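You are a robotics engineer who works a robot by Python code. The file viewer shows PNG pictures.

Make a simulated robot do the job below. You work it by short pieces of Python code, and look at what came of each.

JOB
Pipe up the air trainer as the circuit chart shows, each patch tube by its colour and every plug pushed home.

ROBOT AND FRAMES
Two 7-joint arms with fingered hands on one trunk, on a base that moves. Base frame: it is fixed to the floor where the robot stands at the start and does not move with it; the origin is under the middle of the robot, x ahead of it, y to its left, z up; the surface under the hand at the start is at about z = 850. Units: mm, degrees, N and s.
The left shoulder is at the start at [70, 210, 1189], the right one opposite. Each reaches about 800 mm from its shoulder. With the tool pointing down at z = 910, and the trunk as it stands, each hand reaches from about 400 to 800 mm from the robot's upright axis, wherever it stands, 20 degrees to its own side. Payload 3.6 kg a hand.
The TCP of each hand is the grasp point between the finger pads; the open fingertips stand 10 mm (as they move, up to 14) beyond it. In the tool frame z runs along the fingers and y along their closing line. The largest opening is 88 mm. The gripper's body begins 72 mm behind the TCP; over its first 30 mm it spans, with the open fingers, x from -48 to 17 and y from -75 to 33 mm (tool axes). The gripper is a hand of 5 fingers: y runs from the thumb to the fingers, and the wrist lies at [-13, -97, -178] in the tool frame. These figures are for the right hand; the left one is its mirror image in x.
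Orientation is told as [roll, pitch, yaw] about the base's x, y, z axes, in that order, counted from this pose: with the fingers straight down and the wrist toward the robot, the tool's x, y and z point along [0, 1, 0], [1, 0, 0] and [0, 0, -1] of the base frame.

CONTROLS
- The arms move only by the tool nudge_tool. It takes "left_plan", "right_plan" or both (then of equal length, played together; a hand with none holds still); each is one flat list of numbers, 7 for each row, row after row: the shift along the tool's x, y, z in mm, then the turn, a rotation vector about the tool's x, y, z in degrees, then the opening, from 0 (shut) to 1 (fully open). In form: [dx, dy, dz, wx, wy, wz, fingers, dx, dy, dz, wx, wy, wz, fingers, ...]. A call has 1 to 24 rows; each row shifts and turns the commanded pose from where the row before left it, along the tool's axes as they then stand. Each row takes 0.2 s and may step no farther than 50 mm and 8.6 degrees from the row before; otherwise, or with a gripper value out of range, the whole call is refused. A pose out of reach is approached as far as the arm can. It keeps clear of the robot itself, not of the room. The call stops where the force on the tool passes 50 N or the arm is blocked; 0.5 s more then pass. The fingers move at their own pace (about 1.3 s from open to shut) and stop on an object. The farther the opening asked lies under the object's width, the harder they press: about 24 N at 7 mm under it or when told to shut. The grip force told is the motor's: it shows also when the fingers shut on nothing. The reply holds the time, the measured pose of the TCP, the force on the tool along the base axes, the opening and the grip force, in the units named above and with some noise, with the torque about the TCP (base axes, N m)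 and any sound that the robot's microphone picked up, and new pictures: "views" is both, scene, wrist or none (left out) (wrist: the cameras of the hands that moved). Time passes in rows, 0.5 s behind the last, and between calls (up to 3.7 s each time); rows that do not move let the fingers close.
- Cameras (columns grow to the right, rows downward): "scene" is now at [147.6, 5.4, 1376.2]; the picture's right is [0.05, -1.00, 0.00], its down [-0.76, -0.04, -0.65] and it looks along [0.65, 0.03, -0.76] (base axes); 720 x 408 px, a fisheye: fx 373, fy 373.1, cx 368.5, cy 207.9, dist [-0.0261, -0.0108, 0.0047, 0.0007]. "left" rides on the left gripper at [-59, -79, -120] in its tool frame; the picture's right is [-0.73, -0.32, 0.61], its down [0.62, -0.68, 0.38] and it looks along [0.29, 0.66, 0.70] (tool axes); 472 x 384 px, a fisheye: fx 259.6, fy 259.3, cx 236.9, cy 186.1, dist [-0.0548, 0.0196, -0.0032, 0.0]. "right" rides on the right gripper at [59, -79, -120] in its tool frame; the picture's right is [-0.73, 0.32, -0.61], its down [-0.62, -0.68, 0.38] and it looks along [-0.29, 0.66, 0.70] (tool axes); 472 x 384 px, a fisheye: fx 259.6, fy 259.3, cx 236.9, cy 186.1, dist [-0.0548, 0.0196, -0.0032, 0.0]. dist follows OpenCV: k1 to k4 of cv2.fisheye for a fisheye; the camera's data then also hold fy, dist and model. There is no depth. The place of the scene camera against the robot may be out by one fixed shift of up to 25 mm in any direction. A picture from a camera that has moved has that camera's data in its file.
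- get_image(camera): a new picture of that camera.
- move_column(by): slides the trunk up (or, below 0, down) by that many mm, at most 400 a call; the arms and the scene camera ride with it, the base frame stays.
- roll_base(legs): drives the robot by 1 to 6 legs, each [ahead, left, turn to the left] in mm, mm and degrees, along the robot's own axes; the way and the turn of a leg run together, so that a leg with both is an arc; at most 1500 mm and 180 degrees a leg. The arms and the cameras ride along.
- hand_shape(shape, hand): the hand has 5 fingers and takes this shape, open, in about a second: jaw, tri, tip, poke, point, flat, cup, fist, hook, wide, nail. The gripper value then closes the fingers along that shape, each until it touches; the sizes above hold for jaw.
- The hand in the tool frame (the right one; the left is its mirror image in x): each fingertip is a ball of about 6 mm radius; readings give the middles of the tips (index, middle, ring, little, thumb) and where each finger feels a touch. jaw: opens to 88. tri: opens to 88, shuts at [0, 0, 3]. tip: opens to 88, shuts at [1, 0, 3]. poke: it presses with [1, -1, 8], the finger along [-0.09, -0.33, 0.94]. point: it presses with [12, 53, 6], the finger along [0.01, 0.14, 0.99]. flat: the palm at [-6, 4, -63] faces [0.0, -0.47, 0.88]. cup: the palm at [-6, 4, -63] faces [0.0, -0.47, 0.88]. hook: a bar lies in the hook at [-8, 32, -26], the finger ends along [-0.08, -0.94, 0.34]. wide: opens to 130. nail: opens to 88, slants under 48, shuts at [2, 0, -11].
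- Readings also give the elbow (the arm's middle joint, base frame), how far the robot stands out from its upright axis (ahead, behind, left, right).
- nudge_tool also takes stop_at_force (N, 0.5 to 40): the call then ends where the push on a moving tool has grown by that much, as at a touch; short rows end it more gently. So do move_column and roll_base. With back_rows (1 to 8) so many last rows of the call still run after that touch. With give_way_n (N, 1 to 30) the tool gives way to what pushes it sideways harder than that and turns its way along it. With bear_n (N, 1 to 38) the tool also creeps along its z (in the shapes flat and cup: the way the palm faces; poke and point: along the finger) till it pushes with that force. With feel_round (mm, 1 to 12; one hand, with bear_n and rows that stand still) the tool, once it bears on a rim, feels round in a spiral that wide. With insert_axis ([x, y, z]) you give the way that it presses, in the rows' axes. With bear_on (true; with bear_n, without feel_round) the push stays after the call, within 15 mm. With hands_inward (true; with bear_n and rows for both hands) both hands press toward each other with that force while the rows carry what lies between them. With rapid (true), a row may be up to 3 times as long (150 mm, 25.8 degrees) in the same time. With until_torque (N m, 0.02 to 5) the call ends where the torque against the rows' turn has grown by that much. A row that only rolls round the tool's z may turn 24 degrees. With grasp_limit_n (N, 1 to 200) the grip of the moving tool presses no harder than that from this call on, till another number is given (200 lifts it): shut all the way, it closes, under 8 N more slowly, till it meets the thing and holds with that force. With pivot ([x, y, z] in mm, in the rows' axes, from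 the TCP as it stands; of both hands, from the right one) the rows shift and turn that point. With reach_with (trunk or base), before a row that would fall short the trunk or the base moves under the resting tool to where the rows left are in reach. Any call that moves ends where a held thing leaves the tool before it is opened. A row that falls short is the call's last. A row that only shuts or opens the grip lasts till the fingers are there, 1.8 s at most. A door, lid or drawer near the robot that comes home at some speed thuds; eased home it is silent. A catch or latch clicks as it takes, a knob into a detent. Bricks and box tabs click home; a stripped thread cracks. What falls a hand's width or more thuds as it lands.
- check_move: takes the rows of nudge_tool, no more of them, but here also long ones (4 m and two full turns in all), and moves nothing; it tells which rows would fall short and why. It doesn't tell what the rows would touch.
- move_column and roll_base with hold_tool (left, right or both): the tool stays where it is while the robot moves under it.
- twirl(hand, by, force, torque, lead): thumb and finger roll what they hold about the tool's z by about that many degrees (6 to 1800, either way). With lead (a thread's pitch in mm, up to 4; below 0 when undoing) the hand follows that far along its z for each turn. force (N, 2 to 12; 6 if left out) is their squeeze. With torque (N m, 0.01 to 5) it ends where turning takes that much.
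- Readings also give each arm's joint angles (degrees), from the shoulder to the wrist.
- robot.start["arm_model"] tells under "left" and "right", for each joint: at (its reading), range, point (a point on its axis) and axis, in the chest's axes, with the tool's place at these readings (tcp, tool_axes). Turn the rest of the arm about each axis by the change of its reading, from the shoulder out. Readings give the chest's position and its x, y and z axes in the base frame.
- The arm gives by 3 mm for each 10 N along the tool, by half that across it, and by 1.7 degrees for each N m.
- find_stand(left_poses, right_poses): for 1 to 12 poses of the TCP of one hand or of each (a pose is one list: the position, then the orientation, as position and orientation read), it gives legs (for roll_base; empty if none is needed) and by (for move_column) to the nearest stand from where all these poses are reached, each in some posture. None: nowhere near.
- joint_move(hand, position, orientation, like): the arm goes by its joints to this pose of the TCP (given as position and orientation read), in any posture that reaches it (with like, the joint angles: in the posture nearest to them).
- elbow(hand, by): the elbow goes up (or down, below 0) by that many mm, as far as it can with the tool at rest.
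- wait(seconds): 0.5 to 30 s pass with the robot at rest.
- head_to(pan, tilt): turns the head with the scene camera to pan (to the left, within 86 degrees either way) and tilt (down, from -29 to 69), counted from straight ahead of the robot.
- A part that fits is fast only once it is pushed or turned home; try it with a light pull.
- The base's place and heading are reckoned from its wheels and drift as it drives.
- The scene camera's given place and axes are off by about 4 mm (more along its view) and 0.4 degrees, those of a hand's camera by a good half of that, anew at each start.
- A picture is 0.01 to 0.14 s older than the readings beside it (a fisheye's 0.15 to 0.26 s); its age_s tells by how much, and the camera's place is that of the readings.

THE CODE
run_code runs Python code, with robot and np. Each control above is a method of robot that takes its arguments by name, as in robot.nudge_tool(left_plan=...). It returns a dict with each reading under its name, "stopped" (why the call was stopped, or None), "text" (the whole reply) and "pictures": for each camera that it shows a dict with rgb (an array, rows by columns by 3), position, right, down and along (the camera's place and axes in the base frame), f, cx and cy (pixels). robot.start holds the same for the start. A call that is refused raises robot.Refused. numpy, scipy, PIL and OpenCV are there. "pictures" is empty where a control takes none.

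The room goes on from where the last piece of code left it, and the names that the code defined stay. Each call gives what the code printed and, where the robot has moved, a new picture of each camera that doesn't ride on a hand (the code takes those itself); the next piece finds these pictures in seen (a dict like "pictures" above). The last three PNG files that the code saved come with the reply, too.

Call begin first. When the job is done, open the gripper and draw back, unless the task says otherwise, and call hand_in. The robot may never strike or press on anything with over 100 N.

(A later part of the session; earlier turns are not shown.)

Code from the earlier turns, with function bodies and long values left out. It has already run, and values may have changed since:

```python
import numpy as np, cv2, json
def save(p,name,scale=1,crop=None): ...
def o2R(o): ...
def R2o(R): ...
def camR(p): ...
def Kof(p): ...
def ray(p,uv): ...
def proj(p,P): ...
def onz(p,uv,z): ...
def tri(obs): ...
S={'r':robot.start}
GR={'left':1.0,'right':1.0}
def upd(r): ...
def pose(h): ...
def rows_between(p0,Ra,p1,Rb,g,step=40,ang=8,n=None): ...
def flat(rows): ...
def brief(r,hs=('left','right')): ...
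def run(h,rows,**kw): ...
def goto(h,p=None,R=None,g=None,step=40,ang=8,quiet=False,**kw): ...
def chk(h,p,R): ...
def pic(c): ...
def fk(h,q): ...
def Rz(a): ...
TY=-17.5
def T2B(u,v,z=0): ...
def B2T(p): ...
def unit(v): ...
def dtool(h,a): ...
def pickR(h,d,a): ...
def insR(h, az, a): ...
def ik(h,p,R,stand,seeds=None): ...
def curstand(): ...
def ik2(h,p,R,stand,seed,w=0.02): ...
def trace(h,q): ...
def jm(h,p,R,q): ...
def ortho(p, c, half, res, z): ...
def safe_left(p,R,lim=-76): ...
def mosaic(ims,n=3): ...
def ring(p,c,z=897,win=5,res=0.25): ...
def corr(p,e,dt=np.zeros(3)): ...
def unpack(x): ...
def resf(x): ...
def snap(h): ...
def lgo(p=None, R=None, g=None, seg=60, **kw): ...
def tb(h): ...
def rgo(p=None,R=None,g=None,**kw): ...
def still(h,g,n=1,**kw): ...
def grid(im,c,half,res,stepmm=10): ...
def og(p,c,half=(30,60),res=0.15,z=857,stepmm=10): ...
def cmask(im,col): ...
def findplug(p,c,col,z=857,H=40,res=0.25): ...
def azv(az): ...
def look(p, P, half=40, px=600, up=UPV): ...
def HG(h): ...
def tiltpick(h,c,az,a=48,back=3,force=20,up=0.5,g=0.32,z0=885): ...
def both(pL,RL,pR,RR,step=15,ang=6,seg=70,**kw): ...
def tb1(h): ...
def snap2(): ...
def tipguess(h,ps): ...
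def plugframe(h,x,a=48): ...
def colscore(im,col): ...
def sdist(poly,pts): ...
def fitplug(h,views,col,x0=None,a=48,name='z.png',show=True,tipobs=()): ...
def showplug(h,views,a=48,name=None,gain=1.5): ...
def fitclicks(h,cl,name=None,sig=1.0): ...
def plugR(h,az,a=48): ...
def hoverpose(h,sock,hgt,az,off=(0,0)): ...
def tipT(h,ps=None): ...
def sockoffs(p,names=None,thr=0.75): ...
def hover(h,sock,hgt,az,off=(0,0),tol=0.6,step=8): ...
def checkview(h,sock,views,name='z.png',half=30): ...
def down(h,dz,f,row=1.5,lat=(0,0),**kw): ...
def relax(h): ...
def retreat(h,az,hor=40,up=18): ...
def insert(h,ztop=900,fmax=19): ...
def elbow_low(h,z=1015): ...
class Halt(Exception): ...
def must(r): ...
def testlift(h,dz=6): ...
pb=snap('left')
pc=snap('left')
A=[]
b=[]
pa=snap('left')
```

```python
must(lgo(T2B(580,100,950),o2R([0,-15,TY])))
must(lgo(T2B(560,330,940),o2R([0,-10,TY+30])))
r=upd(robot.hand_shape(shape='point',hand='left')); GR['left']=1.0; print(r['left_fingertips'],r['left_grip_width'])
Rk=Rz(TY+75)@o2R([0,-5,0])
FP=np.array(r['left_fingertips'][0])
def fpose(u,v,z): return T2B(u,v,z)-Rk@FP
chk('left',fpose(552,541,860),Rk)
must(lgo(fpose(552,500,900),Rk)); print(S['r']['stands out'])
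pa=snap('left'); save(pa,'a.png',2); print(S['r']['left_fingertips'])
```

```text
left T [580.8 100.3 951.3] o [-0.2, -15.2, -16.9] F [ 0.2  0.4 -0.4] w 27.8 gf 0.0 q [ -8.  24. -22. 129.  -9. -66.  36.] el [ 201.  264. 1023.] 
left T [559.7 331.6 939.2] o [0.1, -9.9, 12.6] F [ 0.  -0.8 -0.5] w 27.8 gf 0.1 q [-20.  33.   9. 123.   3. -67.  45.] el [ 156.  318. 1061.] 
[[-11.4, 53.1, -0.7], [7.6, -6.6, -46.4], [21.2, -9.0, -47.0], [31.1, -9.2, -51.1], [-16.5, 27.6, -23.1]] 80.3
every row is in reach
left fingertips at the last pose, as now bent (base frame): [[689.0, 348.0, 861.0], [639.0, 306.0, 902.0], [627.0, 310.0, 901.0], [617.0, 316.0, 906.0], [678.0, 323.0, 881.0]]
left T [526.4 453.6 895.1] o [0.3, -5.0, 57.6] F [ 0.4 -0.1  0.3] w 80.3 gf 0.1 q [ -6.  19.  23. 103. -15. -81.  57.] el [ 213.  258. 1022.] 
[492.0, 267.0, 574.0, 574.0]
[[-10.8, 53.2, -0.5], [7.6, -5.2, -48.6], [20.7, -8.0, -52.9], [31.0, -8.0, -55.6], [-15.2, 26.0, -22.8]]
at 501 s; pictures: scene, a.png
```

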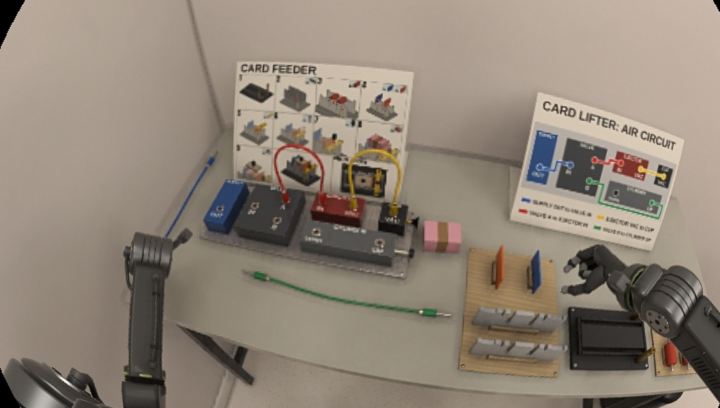

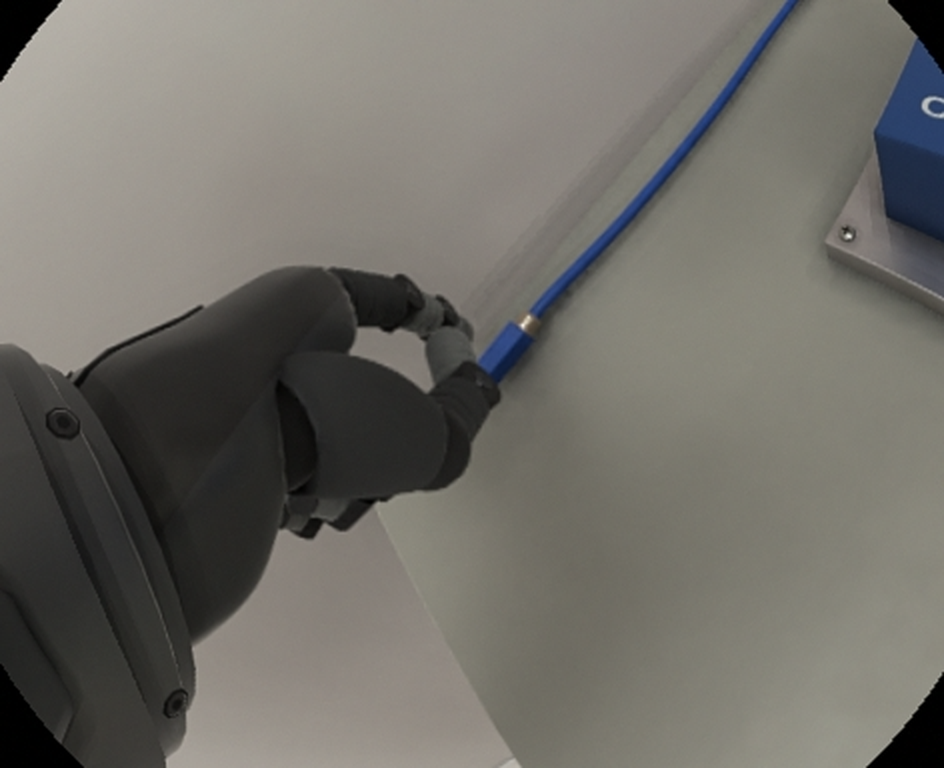

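```python
Rk=Rz(TY+75)@o2R([0,0,0]); FP=np.array([-11,53.2,-0.5])
must(lgo(fpose(555,540,885),Rk,step=8,stop_at_force=3))
r=lgo(fpose(555,540,852),Rk,step=3,stop_at_force=2)
z=(pose('left')[0]+pose('left')[1]@FP); print('finger',B2T(z))
p1=snap('left')
zf=z[2]+0.7
if zf<861:
    r=lgo(fpose(553,505,zf),Rk,step=4,stop_at_force=4)
p2=snap('left')
save(mosaic([p1['rgb'],p2['rgb']],2),'r.png',1.6)
```

```text
left T [531.2 490.9 884.3] o [0.1, 0.1, 57.5] F [ 0.  -0.4  0.3] w 80.3 gf 0.1 q [ -2.  22.  27.  94.  -7. -78.  52.] el [ 232.  276. 1030.] 
left T [530.6 490.4 853.6] o [-0.2, -0.1, 57.6] F [-1.1  0.2  1.6] w 80.3 gf 0.0 q [ -2.  21.  26.  89.  -9. -73.  54.] el [ 229.  271. 1026.] stopped in row 11 (left hand): the force on the tool changed by as much as was asked; the commanded pose now lies on the row's line, as far along as the tool got
   > left_touch: [[-11.0, 52.9, 4.1], -, -, -, -]
finger [554.9 539.  854.2]
left T [527.7 457.3 855. ] o [-0.1, -0.1, 57.6] F [-0.1  0.1  0.7] w 80.4 gf 0.2 q [ -4.  18.  24.  95. -12. -76.  55.] el [ 222.  248. 1024.] 
   > left_touch: [[-11.4, 51.7, 4.2], -, -, -, -]
at 509 s; pictures: scene, r.png
```

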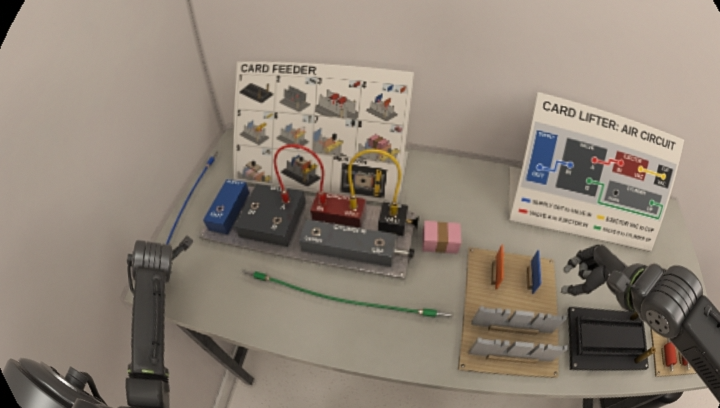

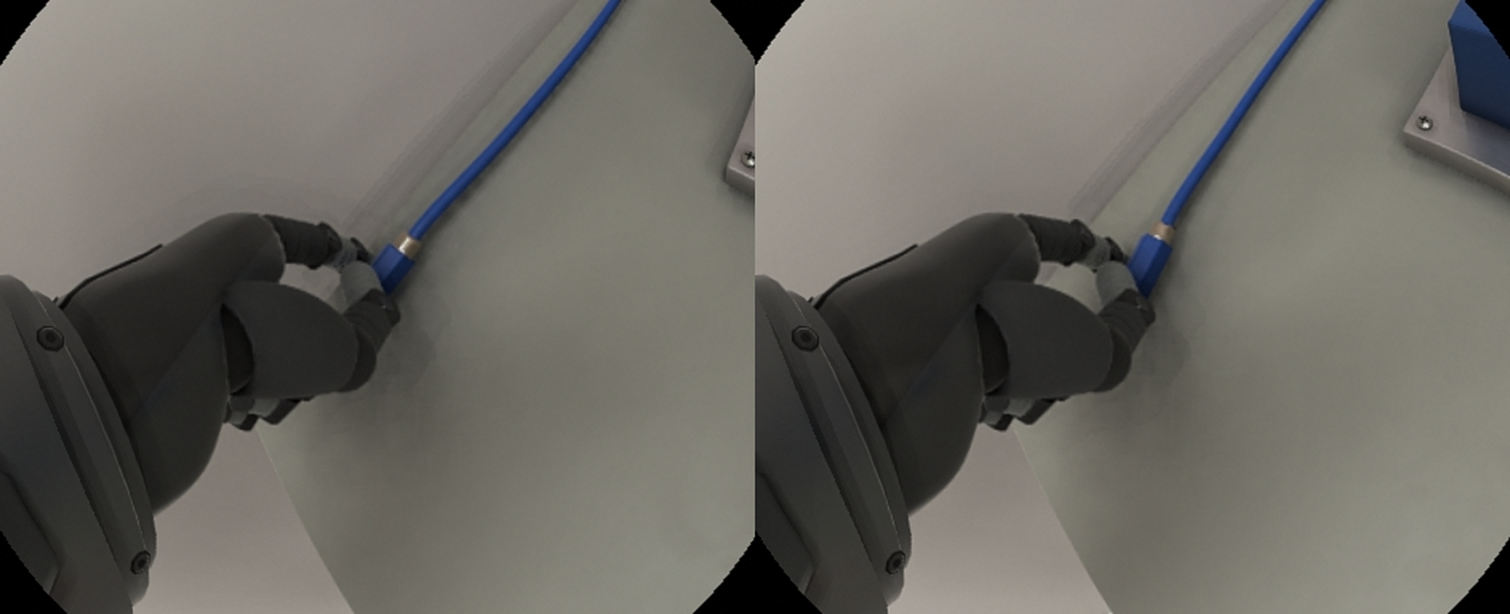

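```python
r=lgo(fpose(560,470,zf+0.5),Rk,step=4,stop_at_force=4)
r=lgo(fpose(571,440,zf+0.5),Rk,step=4,stop_at_force=4)
p1=snap('left')
must(lgo(fpose(566,448,905),Rk,step=10))
r=upd(robot.hand_shape(shape='tip',hand='left')); GR['left']=1.0
r=still('left',0.32)
must(lgo(T2B(535,420,900),Rz(TY+80)@o2R([0,0,0])))
pa=snap('left'); print(findplug(pa,(575,428),'blue',H=50))
save(mosaic([p1['rgb'],pa['rgb']],2),'r.png',1.6); save(og(pa,(590,440),(70,60),0.2),'o.png')
```

```text
left T [536.3 422.  854.3] o [-0.2, 0.0, 57.6] F [-0.7  0.7 -0.1] w 80.4 gf 0.1 q [ -3.  13.  22.  98. -17. -78.  56.] el [ 225.  229. 1012.] 
   > left_touch: [[-12.6, 52.8, 3.8], -, -, -, -]
left T [547.1 388.5 855.1] o [0.5, 0.2, 57.1] F [0.  0.3 0.4] w 80.4 gf 0.0 q [ -2.  10.  19. 100. -20. -81.  58.] el [ 227.  213. 1005.] 
left T [539.8 399.5 905.6] o [-0.2, 0.0, 57.6] F [ 0.1 -0.2 -0.2] w 80.4 gf 0.1 q [  7.  -4.  35. 108. -29. -81.  36.] el [ 276.  146. 1007.] 
left T [540.  399.8 905.7] o [-0.1, 0.0, 57.6] F [-0.7  0.5 -0.1] w 26.0 gf 0.1 q [  7.  -4.  35. 108. -29. -81.  36.] el [ 278.  147. 1004.] 
left T [534.3 420.6 898.3] o [-0.1, 0.0, 62.5] F [ 0.  -0.1  0.9] w 27.9 gf 0.1 q [  8.  -2.  37. 104. -31. -81.  39.] el [ 279.  156. 1011.] 
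(array([581.4, 426.7]), np.float64(-138.8908405383286), array([27.5, 15.2]))
at 520 s; pictures: scene, r.png, o.png
```

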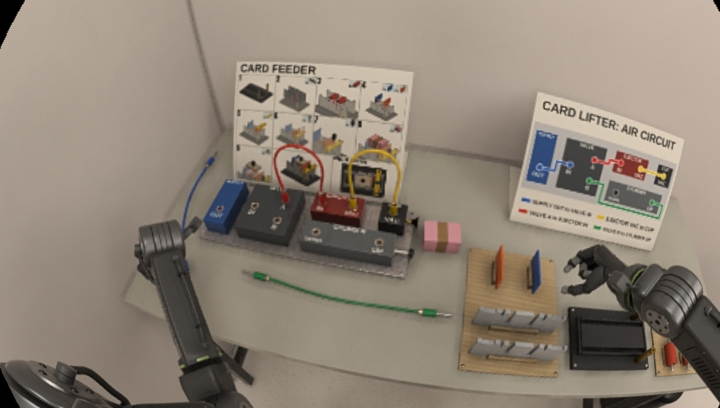

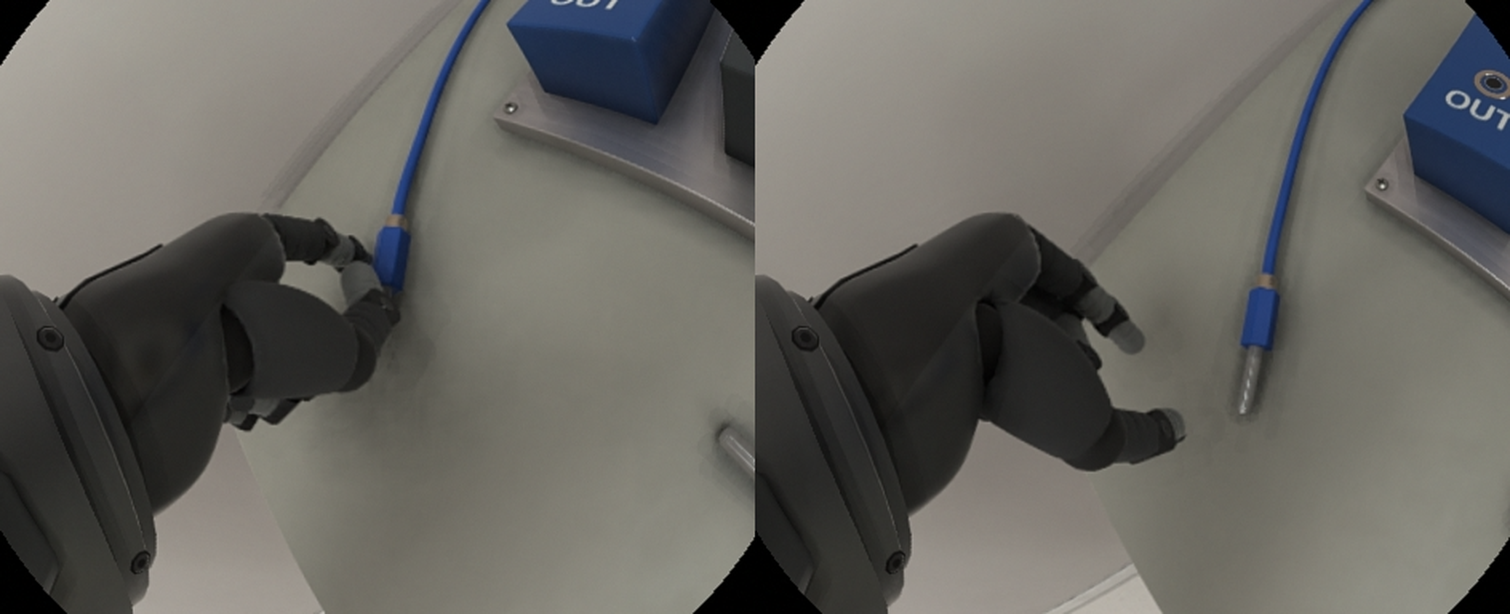

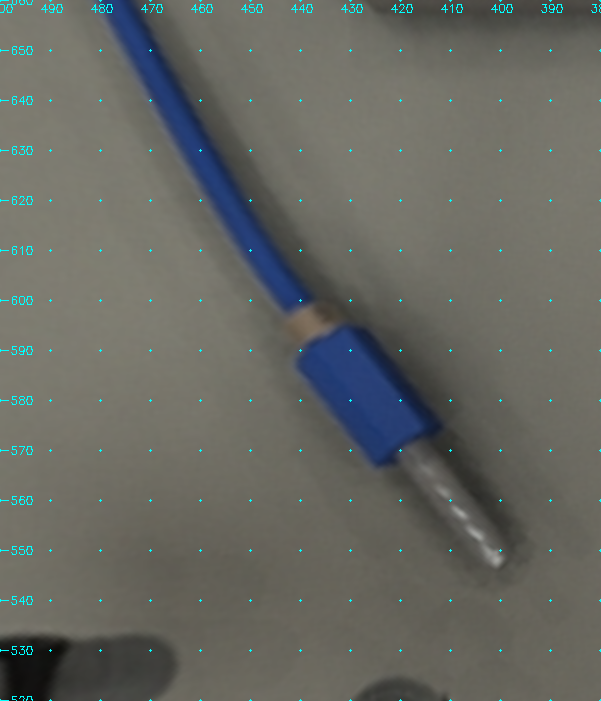

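```python
def tiltpick(h,c,az,a=48,back=3,force=15,g=0.32,z0=885,press=1.0):
    go=HG(h); R=pickR(h,azv(az),a)
    P=T2B(c[0],c[1],857)-azv(az)*(back+2.8*np.sin(np.radians(a)))+R[:,1]*0.5
    must(go(P+[0,0,z0-857],R,g)); must(go(P+[0,0,14],R,stop_at_force=4,step=6))
    r=goto(h,P+[0,0,-4],R,quiet=True,step=3,stop_at_force=2.0); tb(h)
    if pose(h)[0][2]>863: raise Halt('touched high')
    p1=snap(h)
    if press:
        d=pose(h)[1].T@np.array([0,0,-press]); r=run(h,[list(d)+[0,0,0,g]]); tb1(h)
    r=still(h,0.0,grasp_limit_n=force); r=still(h,0.0,3); print(r[h+'_fingertips'][0],r[h+'_fingertips'][4])
    p2=snap(h)
    x0=130 if h=='right' else 102
    save(mosaic([p1['rgb'][150:350,x0:x0+240],p2['rgb'][150:350,x0:x0+240]],2),'r.png',3)
    return r
must(lgo(T2B(560,380,915),o2R([10,-5,TY+10])))
must(lgo(T2B(575,405,905),pickR('left',azv(39),15))); print(S['r']['stands out'])
r=tiltpick('left',(581.4,426.7),39,a=15,back=0); print(S['r']['stands out'])
must(testlift('left',9))
```

```text
left T [561.4 380.4 915.8] o [10.0, -4.8, -7.6] F [-0.7  0.6 -0.3] w 28.2 gf 0.0 q [-16.  28.  20. 112.  20. -62.   3.] el [ 168.  294. 1044.] 
left T [574.7 404.6 905.5] o [15.2, -0.2, -68.6] F [0.3 0.6 0. ] w 28.2 gf 0.1 q [-13.  55.   8.  87.  86. -53. -75.] el [ 203.  402. 1133.] 
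[492.0, 267.0, 580.0, 572.0]
left T [582.8 426.1 885. ] o [14.5, -0.1, -68.5] F [-0.7  0.1 -0.1] w 28.2 gf 0.1 q [ -7.  53.   5.  78.  88. -55. -82.] el [ 222.  393. 1127.] 
left T [579.3 427.  870.8] o [15.3, 0.3, -68.1] F [-0.3  0.  -0.8] w 28.2 gf 0.1 q [ -7.  52.   5.  77.  87. -54. -84.] el [ 219.  389. 1119.] 
left T [581.  425.8 860.3] o [14.9, -0.1, -68.6] F [0.2 0.2 0.3] w 28.9 gf 0.0 q [ -5.  51.   4.  74.  88. -54. -86.] el [ 227.  385. 1113.] stopped in row 6 (left hand): the force on the tool changed by as much as was asked; the commanded pose now lies on the row's line, as far along as the tool got
left T [580.8 425.7 860.3] o [14.9, -0.1, -68.6] F [-1.2 -1.   0.7] w 28.9 gf 0.1 q [ -5.  51.   4.  74.  88. -54. -86.] el [ 227.  385. 1113.]
left T [582.1 426.5 861.4] o [15.0, -0.2, -68.6] F [ 0.8 -0.8  3. ] w 5.3 gf 10.9 q [ -5.  51.   4.  74.  88. -54. -86.] el [ 227.  385. 1113.] 
   > left_touch: [[-2.0, 10.3, 8.9], -, -, -, [-0.1, -7.6, 4.6]]
left T [581.1 426.  859.9] o [14.9, -0.1, -68.6] F [-0.2 -0.2  2.2] w 9.8 gf 7.6 q [ -5.  51.   4.  74.  88. -54. -86.] el [ 227.  385. 1113.] 
   > left_touch: [[-0.5, 6.0, 1.6], -, -, -, [-1.7, -9.2, 3.9]]
[-0.7, 10.2, 3.0] [0.0, -12.3, 1.8]
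[492.0, 267.0, 603.0, 573.0]
left T [580.1 424.9 869.3] o [14.9, -0.1, -68.6] F [ 0.6 -0.2  0.2] w 9.4 gf 6.8 q [ -6.  52.   4.  76.  88. -54. -85.] el [ 223.  390. 1119.] 
   > left_touch: [[-0.6, 6.1, 2.1], -, -, -, [-1.0, -8.6, 3.4]]
[-0.7, 10.2, 3.0] [0.0, -12.3, 1.8] None
at 539 s; pictures: scene, r.png
```

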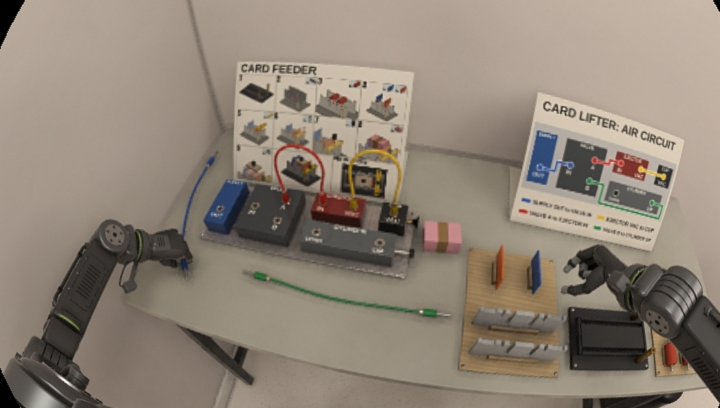

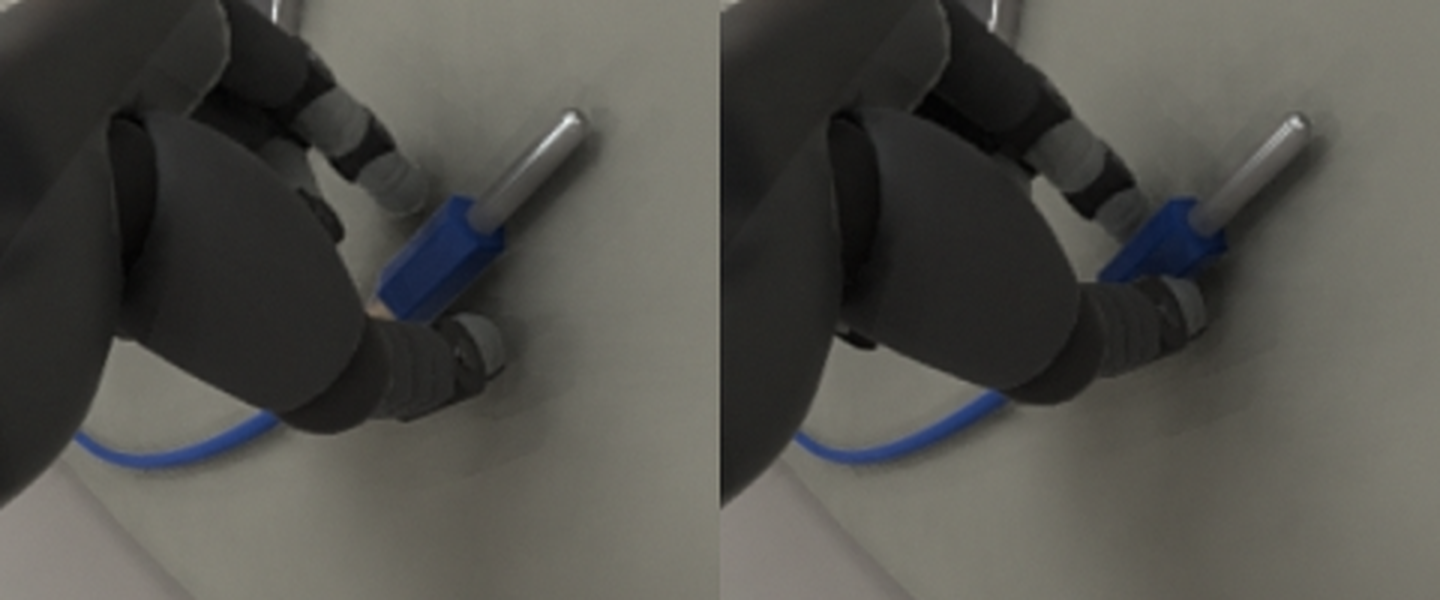

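```python
must(lgo(T2B(500,375,870),pickR('left',azv(39),15),step=12))
must(lgo(T2B(468,290,870),pickR('left',azv(60),12),step=12))
must(lgo(T2B(468,150,870),pickR('left',azv(82),8),step=12))
```

```text
left T [499.  375.5 869.4] o [14.9, -0.1, -68.6] F [ 0.2 -0.9 -0.5] w 10.3 gf 6.6 q [-32.  50.  17.  98.  84. -47. -76.] el [ 135.  385. 1133.] 
   > left_touch: [[0.1, 6.5, 2.7], -, -, -, [-0.5, -7.9, 2.9]]
left T [468.  290.9 870. ] o [12.1, -0.1, -47.4] F [-0.2  0.4 -0.9] w 10.0 gf 6.5 q [-38.  34.  16. 120.  44. -47. -33.] el [  80.  326. 1092.] 
   > left_touch: [[-0.2, 6.8, 3.3], -, -, -, [-0.3, -6.6, 2.7]]
left T [467.9 148.7 869.1] o [8.4, -0.1, -25.8] F [-0.   0.7  0.5] w 8.5 gf 6.8 q [-32.   7.  -3. 130.  -2. -61.  -3.] el [  79.  185. 1039.] 
   > left_touch: [[0.5, 5.9, 3.0], -, -, -, [-1.1, -6.8, 3.0]]
at 550 s; pictures: scene
```

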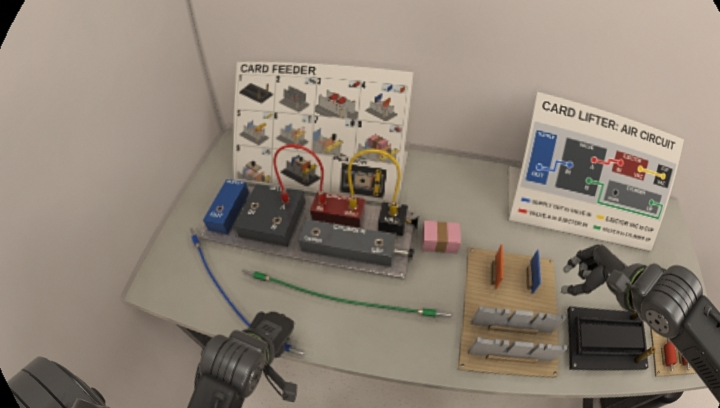

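```python
chk('left',T2B(497,-88,865),pickR('left',azv(94),5))
must(lgo(T2B(472,30,870),pickR('left',azv(90),5),step=12))
must(lgo(T2B(497,-88,872),pickR('left',azv(94),5),step=12))
r=lgo(T2B(497,-88,856),step=3,stop_at_force=2.0)
r=still('left',0.32)
must(lgo(T2B(497,-85,890),step=10))
must(lgo(T2B(540,130,940),o2R([0,-20,TY])))
```

```text
every row is in reach
left fingertips at the last pose, as now bent (base frame): [[457.0, -236.0, 863.0], [448.0, -230.0, 917.0], [450.0, -217.0, 923.0], [450.0, -207.0, 928.0], [437.0, -231.0, 864.0]]
left T [473.8  30.6 871.9] o [4.7, 0.0, -17.6] F [-1.4 -0.2 -0.2] w 8.9 gf 7.3 q [-25.   3. -26. 125. -27. -69.  23.] el [ 110.  147. 1020.] 
   > left_touch: [[0.3, 6.3, 3.5], -, -, -, [-0.2, -7.3, 3.5]]
left T [497.4 -88.4 870.9] o [5.0, -0.3, -13.5] F [-0.7 -0.2 -0.2] w 8.9 gf 6.8 q [ -9.  -5. -45. 108. -39. -80.  43.] el [ 189.  100. 1006.] 
   > left_touch: [[-0.4, 5.5, 2.8], -, -, -, [-0.1, -7.3, 3.3]]
left T [496.6 -89.7 860.8] o [4.8, 0.0, -13.5] F [0.5 0.4 1.4] w 9.0 gf 8.4 q [ -7.  -2. -47. 106. -38. -81.  46.] el [ 195.  112. 1006.] stopped in row 5 (left hand): the force on the tool changed by as much as was asked; the commanded pose now lies on the row's line, as far along as the tool got
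   > left_touch: [[0.0, 6.3, 2.7], -, -, -, [-0.3, -6.4, 3.0]]
left T [497.  -88.7 861.2] o [4.8, -0.1, -13.5] F [-0.3 -0.4  0.3] w 27.3 gf 0.1 q [ -7.  -2. -47. 106. -38. -80.  46.] el [ 195.  113. 1005.] 
left T [497.  -86.5 889.5] o [4.8, 0.0, -13.5] F [0.7 0.4 0.1] w 27.3 gf 0.0 q [-12.  -7. -43. 111. -41. -81.  38.] el [ 172.   88. 1010.] 
left T [541.2 131.7 939.1] o [0.3, -20.0, -17.7] F [-0.  -0.6 -0.1] w 27.3 gf 0.1 q [-23.  29. -16. 133. -14. -52.  40.] el [ 137.  288. 1048.]
at 566 s; pictures: scene
```

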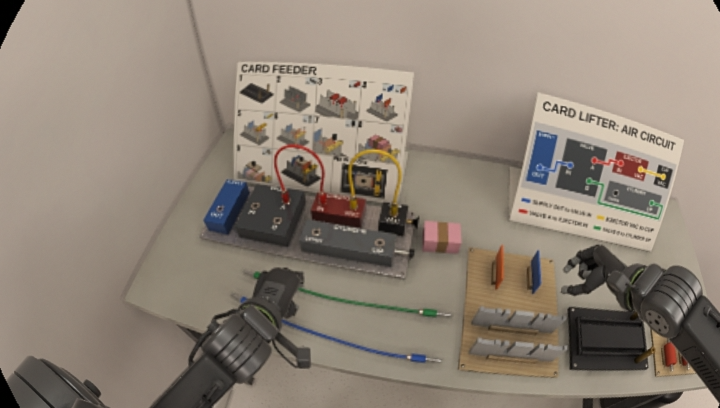

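```python
must(rgo(T2B(550,-170,990),insR('right',85,65)))
elbow_low('right',1005); elbow_low('left',1015)
r=upd(robot.roll_base(legs=[[0,98,0]])); print(r['stopped'],B2T(r['chest position']),r['stands out'])
must(rgo(T2B(502,-80,905),pickR('right',azv(-90),12),g=0.32))
must(lgo(T2B(540,262,905),pickR('left',azv(80),10),g=0.32))
pl,pr=snap2(); print(findplug(pl,(540,250),'blue',H=50),findplug(pr,(497,-89),'blue'))
save(np.vstack([og(pl,(545,250),(35,60)),og(pr,(497,-89),(25,60))]),'o.png')
for st in [(200,60,15,1310),(200,100,20,1310),(220,80,25,1310),(230,100,25,1340),(210,110,15,1340)]:
    b=T2B(st[0],st[1]); stand=(b[0],b[1],TY+st[2],st[3]); print(st)
    for h,k,p,R in [('right','VIN35',T2B(744,304,915),insR('right',35,48)),('right','VIN45',T2B(744,304,915),insR('right',45,48)),('right','VIN45up',T2B(744,304,970),insR('right',45,48)),('left','OUT',T2B(719,384,915),insR('left',-60,48)),('left','view',T2B(650,400,970),insR('left',-60,48))]:
        q,e,m,el=ik2(h,p,R,stand,[35,5,-40,70,0,-45,80] if h=='right' else [10,15,0,95,30,-55,30]); print('  ',k,np.round(q),'err %.1f marg %.0f'%(e,m),B2T(el))
```

```text
right T [ 550.4 -169.3  990.6] o [25.1, -0.3, -22.6] F [-0.4 -0.4  0.5] w 28.1 gf 0.0 q [ 10.  46. -40. 135.  18. -69.  74.] el [ 277. -481. 1089.] 
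right T [ 550.6 -169.8  990.3] o [25.2, -0.2, -22.4] F [-0.2 -0.1  0. ] w 28.1 gf 0.1 q [ -7.  17. -15. 135.  16. -79.  40.] el [ 208. -361. 1013.]
left T [541.1 131.5 937.8] o [0.3, -20.0, -17.7] F [-0.   0.4  0.5] w 27.3 gf 0.0 q [-27.  10.  -6. 133.  -6. -49.  14.] el [ 101.  196. 1028.]
None [ 145.8   37.8 1309.1] [446.0, 267.0, 318.0, 357.0]
right T [500.8 -79.3 903.2] o [-11.6, 0.4, -17.5] F [ 0.8 -0.1 -0.7] w 29.9 gf 0.0 q [  92.   12. -147.  128.   29.  -81.  136.] el [ 521. -221. 1295.] 
left T [540.1 260.6 904.8] o [9.9, 0.1, -27.4] F [0.  0.3 0.5] w 27.3 gf 0.0 q [-15.  19.  -8. 127.   3. -73.   6.] el [ 168.  342. 1019.] 
(array([536.9, 251.7]), np.float64(73.9661481487464), array([27.2, 15.2])) (array([499.4, -92.8]), np.float64(97.19373002864899), array([24.6, 14.4]))
(200, 60, 15, 1310)
   VIN35 [ 37. -22. -51.  43. -38. -77. 145.] err 0.0 marg 1 [ 458.3   52.6 1101.6]
   VIN45 [ 33. -16. -52.  55. -35. -72. 136.] err 0.0 marg 7 [ 459.1   20.3 1078.2]
   VIN45up [ 31. -17. -46.  66. -38. -78. 125.] err 0.0 marg 3 [ 452.6   21.2 1074.9]
   OUT [ 13.  13.  -2.  85.  40. -51.  22.] err 0.0 marg 30 [ 289.1  368.9 1026.1]
   view [  3.  18.   4. 106.  42. -61.  29.] err 0.0 marg 20 [ 229.   385.3 1021.6]
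(200, 100, 20, 1310)
   VIN35 [ 23. -14. -37.  66. -49. -78. 133.] err 0.0 marg 3 [ 432.2   59.3 1050.6]
   VIN45 [ 21.  -9. -39.  74. -42. -72. 125.] err 0.0 marg 9 [ 434.3   30.6 1038.4]
   VIN45up [ 20. -12. -34.  83. -43. -77. 115.] err 0.0 marg 4 [ 425.9   41.8 1040.1]
   OUT [ 15.   5.  -8.  84.  32. -51.  24.] err 0.0 marg 28 [ 286.6  378.9 1023.4]
   view [  6.  13.  -5. 106.  35. -61.  32.] err 0.0 marg 20 [ 226.7  401.3 1015.4]
(220, 80, 25, 1310)
   VIN35 [ 20. -15. -33.  70. -53. -80. 133.] err 0.0 marg 1 [ 439.4   54.8 1043.5]
   VIN45 [ 17. -10. -35.  78. -47. -74. 125.] err 0.0 marg 7 [ 442.    26.2 1031.2]
   VIN45up [ 16. -13. -31.  87. -48. -79. 115.] err 0.0 marg 2 [ 432.8   38.7 1034.2]
   OUT [ 17.   3.  -9.  82.  35. -52.  20.] err 0.0 marg 26 [ 291.8  359.7 1025.4]
   view [  8.  13.  -7. 105.  38. -62.  29.] err 0.0 marg 19 [ 229.7  386.7 1017.7]
(230, 100, 25, 1340)
   VIN35 [ 16. -13. -33.  71. -54. -77. 135.] err 0.0 marg 4 [ 438.1   56.6 1062.3]
   VIN45 [ 13.  -7. -35.  78. -48. -71. 128.] err 0.0 marg 10 [ 440.9   27.1 1051.9]
   VIN45up [ 12. -10. -31.  88. -49. -76. 117.] err 0.0 marg 5 [ 428.6   37.5 1053. ]
   OUT [ 13.   2. -10.  81.  34. -47.  18.] err 0.0 marg 25 [ 289.8  366.  1048.9]
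   view [  4.  10.  -7. 104.  36. -58.  26.] err 0.0 marg 23 [ 225.9  381.7 1039.9]
(210, 110, 15, 1340)
   VIN35 [ 25. -15. -45.  58. -46. -75. 140.] err 0.0 marg 6 [ 440.8   58.5 1086.7]
   VIN45 [ 23. -10. -47.  66. -41. -69. 132.] err 0.0 marg 12 [ 442.3   28.4 1073.4]
   VIN45up [ 21. -12. -42.  77. -42. -75. 121.] err 0.0 marg 6 [ 430.8   33.7 1071. ]
   OUT [  9.   9.  -6.  86.  34. -45.  25.] err 0.0 marg 32 [ 283.6  391.4 1045.2]
   view [ -2.  14.  -1. 108.  35. -56.  32.] err 0.0 marg 25 [ 218.9  408.3 1042.5]
at 579 s; pictures: scene, o.png
```

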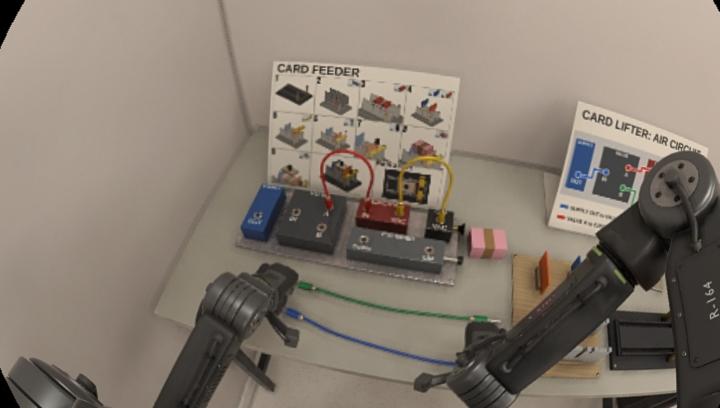

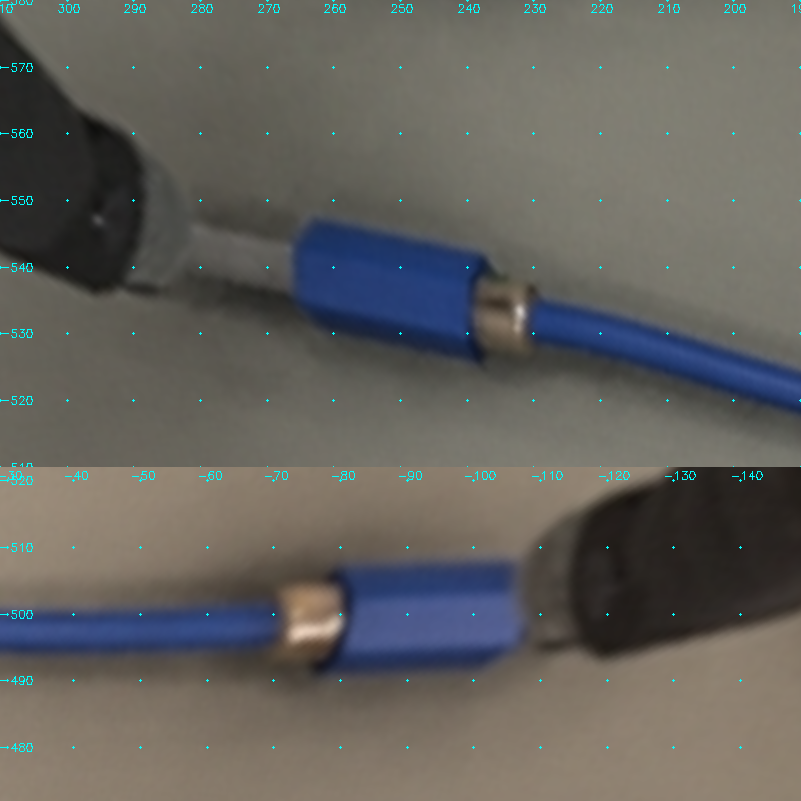

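```python
must(rgo(T2B(540,-70,930),insR('right',88,62)))
elbow_low('right',1005)
must(rgo(T2B(510,-85,890),pickR('right',azv(-88),5)))
must(rgo(T2B(502,-88,885),pickR('right',azv(-88),25)))
if S['r']['right_elbow'][2]>1050: raise Halt('elbow')
r=tiltpick('right',(499.4,-92),-88,back=4,force=15,press=0.7)
must(testlift('right',9))
```

```text
right T [540.6 -69.5 930.1] o [28.0, -0.4, -19.5] F [ 0.3 -0.2  0.2] w 29.9 gf 0.1 q [  82.   49. -134.  127.   -8.  -49.  141.] el [ 424. -393. 1261.] 
right T [541.  -69.3 930. ] o [27.9, -0.4, -19.5] F [-0.1 -0.7  0.4] w 29.9 gf 0.1 q [-16.   8.  -7. 127.  20. -67.  22.] el [ 156. -209. 1010.]
right T [507.1 -84.2 890.5] o [-5.1, 0.1, -15.4] F [ 0.4 -0.9 -0.8] w 29.9 gf 0.0 q [-15.  12. -26. 126. -17. -76.  25.] el [ 161. -226. 1013.] 
right T [504.4 -88.8 884.6] o [-25.1, 0.2, -15.8] F [-1.1  0.3 -0.2] w 29.9 gf 0.1 q [-15.   4. -33. 120. -41. -81.  20.] el [ 158. -182. 1007.] 
right T [498.1 -85.3 884.8] o [-48.0, -0.1, -15.5] F [ 0.   0.3 -0.3] w 29.9 gf 0.0 q [-16.  -5. -36. 106. -69. -81.  16.] el [ 156. -132. 1012.] 
right T [501.7 -86.  871.2] o [-48.0, -0.2, -15.5] F [ 0.2 -0.4  0. ] w 29.9 gf 0.1 q [-15.  -4. -37. 104. -68. -81.  18.] el [ 158. -136. 1006.] 
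right T [499.2 -86.  859.4] o [-47.9, -0.1, -15.6] F [ 0.6 -0.5  1.4] w 26.3 gf 0.1 q [-14.  -3. -37. 101. -68. -81.  21.] el [ 164. -143. 1010.] stopped in row 7 (right hand): the force on the tool changed by as much as was asked; the commanded pose now lies on the row's line, as far along as the tool got
   > right_touch: [[2.5, 22.0, 11.1], -, -, -, [3.4, -24.3, 10.8]]
right T [498.9 -86.1 859.3] o [-47.9, 0.0, -15.6] F [-0.8  0.8  2.8] w 28.7 gf 0.0 q [-14.  -3. -37. 101. -68. -81.  21.] el [ 164. -142. 1008.]
right T [499.3 -85.9 859.5] o [-47.9, -0.2, -15.5] F [0.7 0.7 5.1] w 7.3 gf 1.0 q [-14.  -3. -37. 101. -68. -81.  21.] el [ 165. -145. 1006.] 
   > right_touch: [[1.9, 15.6, 11.1], -, -, -, [1.1, -9.1, 6.9]]
right T [499.7 -86.2 859.4] o [-48.0, -0.4, -15.5] F [1.8 0.4 4.3] w 6.4 gf 15.3 q [-14.  -3. -37. 101. -68. -81.  21.] el [ 167. -139. 1004.] 
   > right_touch: [[-0.3, 9.4, 5.7], -, -, -, [0.8, -4.9, 3.1]]
[0.3, 11.3, 4.6] [-0.1, -9.1, 1.7]
right T [498.1 -86.3 865.6] o [-47.9, -0.2, -15.6] F [ 0.  -0.4 -0.7] w 7.1 gf 7.4 q [-15.  -4. -37. 103. -68. -81.  19.] el [ 160. -136. 1011.] 
   > right_touch: [[0.0, 7.7, 2.9], -, -, -, [1.3, -6.7, 2.7]]
[0.5, 9.5, 3.9] [0.4, -11.9, 2.7] None
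at 598 s; pictures: scene, r.png
```

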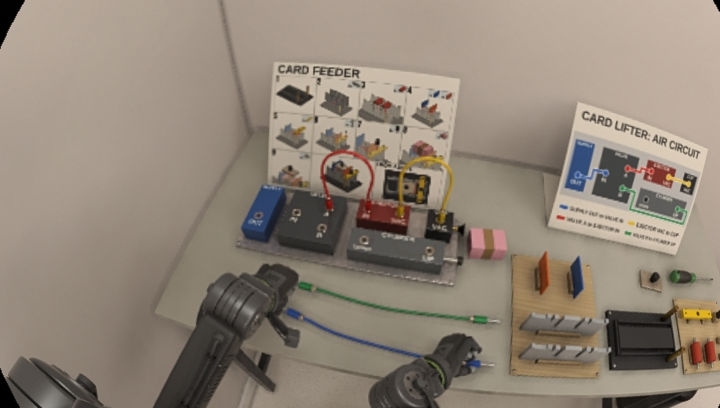

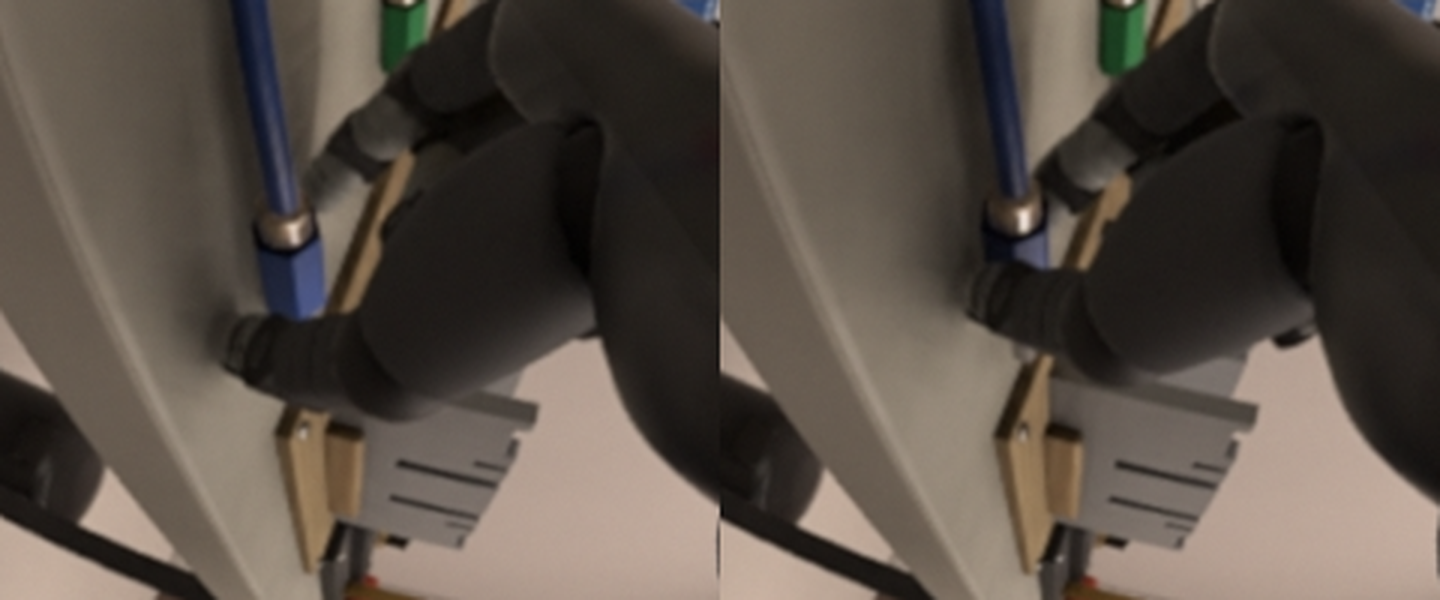

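```python
must(rgo(T2B(500,-86,880),step=6))
must(rgo(T2B(502,-76,897),pickR('right',azv(-90),20),step=10,ang=5))
must(rgo(T2B(504,-60,900),pickR('right',azv(-90),-5),step=10,ang=5))
pl,pr=snap2(); print(findplug(pl,(537,250),'blue'))
save(og(pl,(537,250),(25,60)),'o.png')
```

```text
right T [500.  -85.8 880.6] o [-47.9, -0.2, -15.6] F [ 0.2 -0.5  0.1] w 7.1 gf 6.9 q [-15.  -4. -36. 105. -68. -81.  16.] el [ 156. -131. 1011.] 
   > right_touch: [[0.2, 8.0, 2.9], -, -, -, [0.6, -7.4, 3.0]]
right T [503.8 -77.2 895.7] o [-19.9, 0.2, -17.2] F [-0.1  0.1 -0.4] w 7.1 gf 6.9 q [-17.  -2. -29. 122. -40. -79.  16.] el [ 148. -150. 1012.] 
   > right_touch: [[-1.0, 6.7, 3.4], -, -, -, [1.0, -7.2, 3.3]]
right T [503.7 -60.9 902.3] o [4.7, 0.2, -17.5] F [ 0.8 -0.5 -0.1] w 7.1 gf 6.7 q [-20.   4. -20. 129. -12. -73.  21.] el [ 137. -184. 1008.] 
   > right_touch: [[-0.4, 6.7, 2.8], -, -, -, [0.8, -7.5, 3.2]]
(array([537.6, 253.6]), np.float64(72.67458427303879), array([27.4, 15.2]))
at 603 s; pictures: scene, o.png
```

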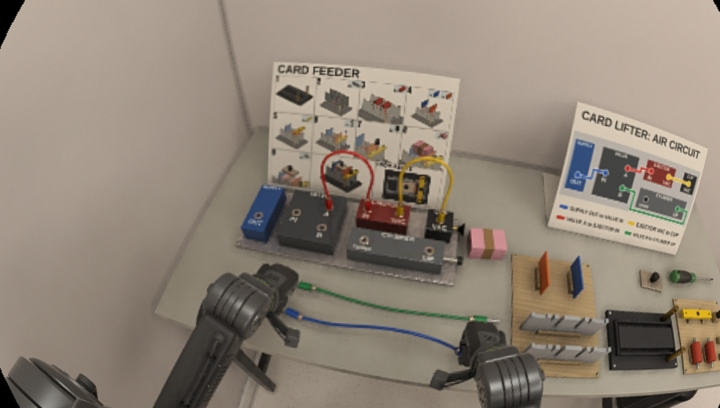

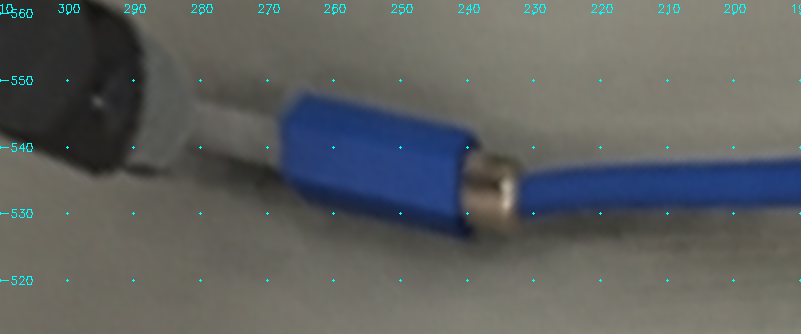

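```python
r=tiltpick('left',(537.6,253.6),77,back=2,force=15,press=0.8)
must(testlift('left',9))
```

```text
left T [537.2 250.5 884.1] o [47.8, 0.1, -30.4] F [0.  0.5 0.7] w 27.3 gf 0.0 q [-15.  12. -28. 115. -49. -70.   7.] el [ 161.  296. 1010.] 
   > right_touch: [[0.9, 7.3, 2.5], -, -, -, [0.5, -5.7, 3.3]]
left T [537.4 248.8 870.3] o [48.3, -0.1, -30.3] F [0.5 0.6 0.2] w 27.3 gf 0.1 q [-15.  12. -28. 112. -51. -69.  10.] el [ 161.  298. 1010.] 
   > right_touch: [[0.8, 7.4, 3.6], -, -, -, [1.2, -6.3, 3.7]]
left T [536.8 249.3 858.9] o [48.3, -0.1, -30.4] F [-0.1  0.2 -0.1] w 27.3 gf 0.0 q [-15.  12. -28. 110. -52. -67.  12.] el [ 161.  298. 1010.] stopped in row 6 (left hand): the force on the tool changed by as much as was asked; the commanded pose now lies on the row's line, as far along as the tool got
   > right_touch: [[1.4, 6.8, 2.8], -, -, -, [0.9, -5.7, 2.5]]
left T [537.2 249.4 858.6] o [48.4, -0.1, -30.4] F [-0.5  0.   2.4] w 27.4 gf 0.1 q [-15.  12. -28. 110. -52. -67.  12.] el [ 161.  295. 1010.]
left T [537.4 248.9 860.1] o [48.3, 0.0, -30.4] F [ 0.6 -0.8  6. ] w 5.1 gf 6.5 q [-15.  12. -28. 110. -51. -67.  11.] el [ 161.  296. 1009.] 
   > left_touch: [[-2.0, 13.2, 10.7], -, -, -, [-0.3, -6.8, 3.9]]
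   > right_touch: [[1.0, 7.6, 3.3], -, -, -, [1.8, -5.9, 3.6]]
left T [537.4 249.1 860.2] o [48.3, 0.1, -30.4] F [ 1.1 -0.1  6. ] w 5.5 gf 15.3 q [-15.  12. -28. 110. -51. -67.  11.] el [ 161.  296. 1009.] 
   > left_touch: [[-0.7, 8.4, 4.8], -, -, -, [0.1, -7.0, 2.6]]
   > right_touch: [[1.5, 7.6, 2.2], -, -, -, [1.0, -5.8, 3.2]]
[0.3, 8.9, 4.3] [-0.6, -10.9, 1.2]
left T [537.5 250.1 866.1] o [48.2, 0.3, -30.5] F [-0.6 -0.4 -0.4] w 4.9 gf 6.8 q [-15.  12. -28. 112. -50. -68.  10.] el [ 163.  295. 1009.] 
   > left_touch: [[0.2, 6.6, 4.5], -, -, -, [-1.1, -8.1, 3.2]]
   > right_touch: [[0.1, 7.2, 3.4], -, -, -, [0.5, -5.1, 2.6]]
[0.3, 8.9, 4.3] [-0.8, -11.8, 2.6] None
at 615 s; pictures: scene, r.png
```

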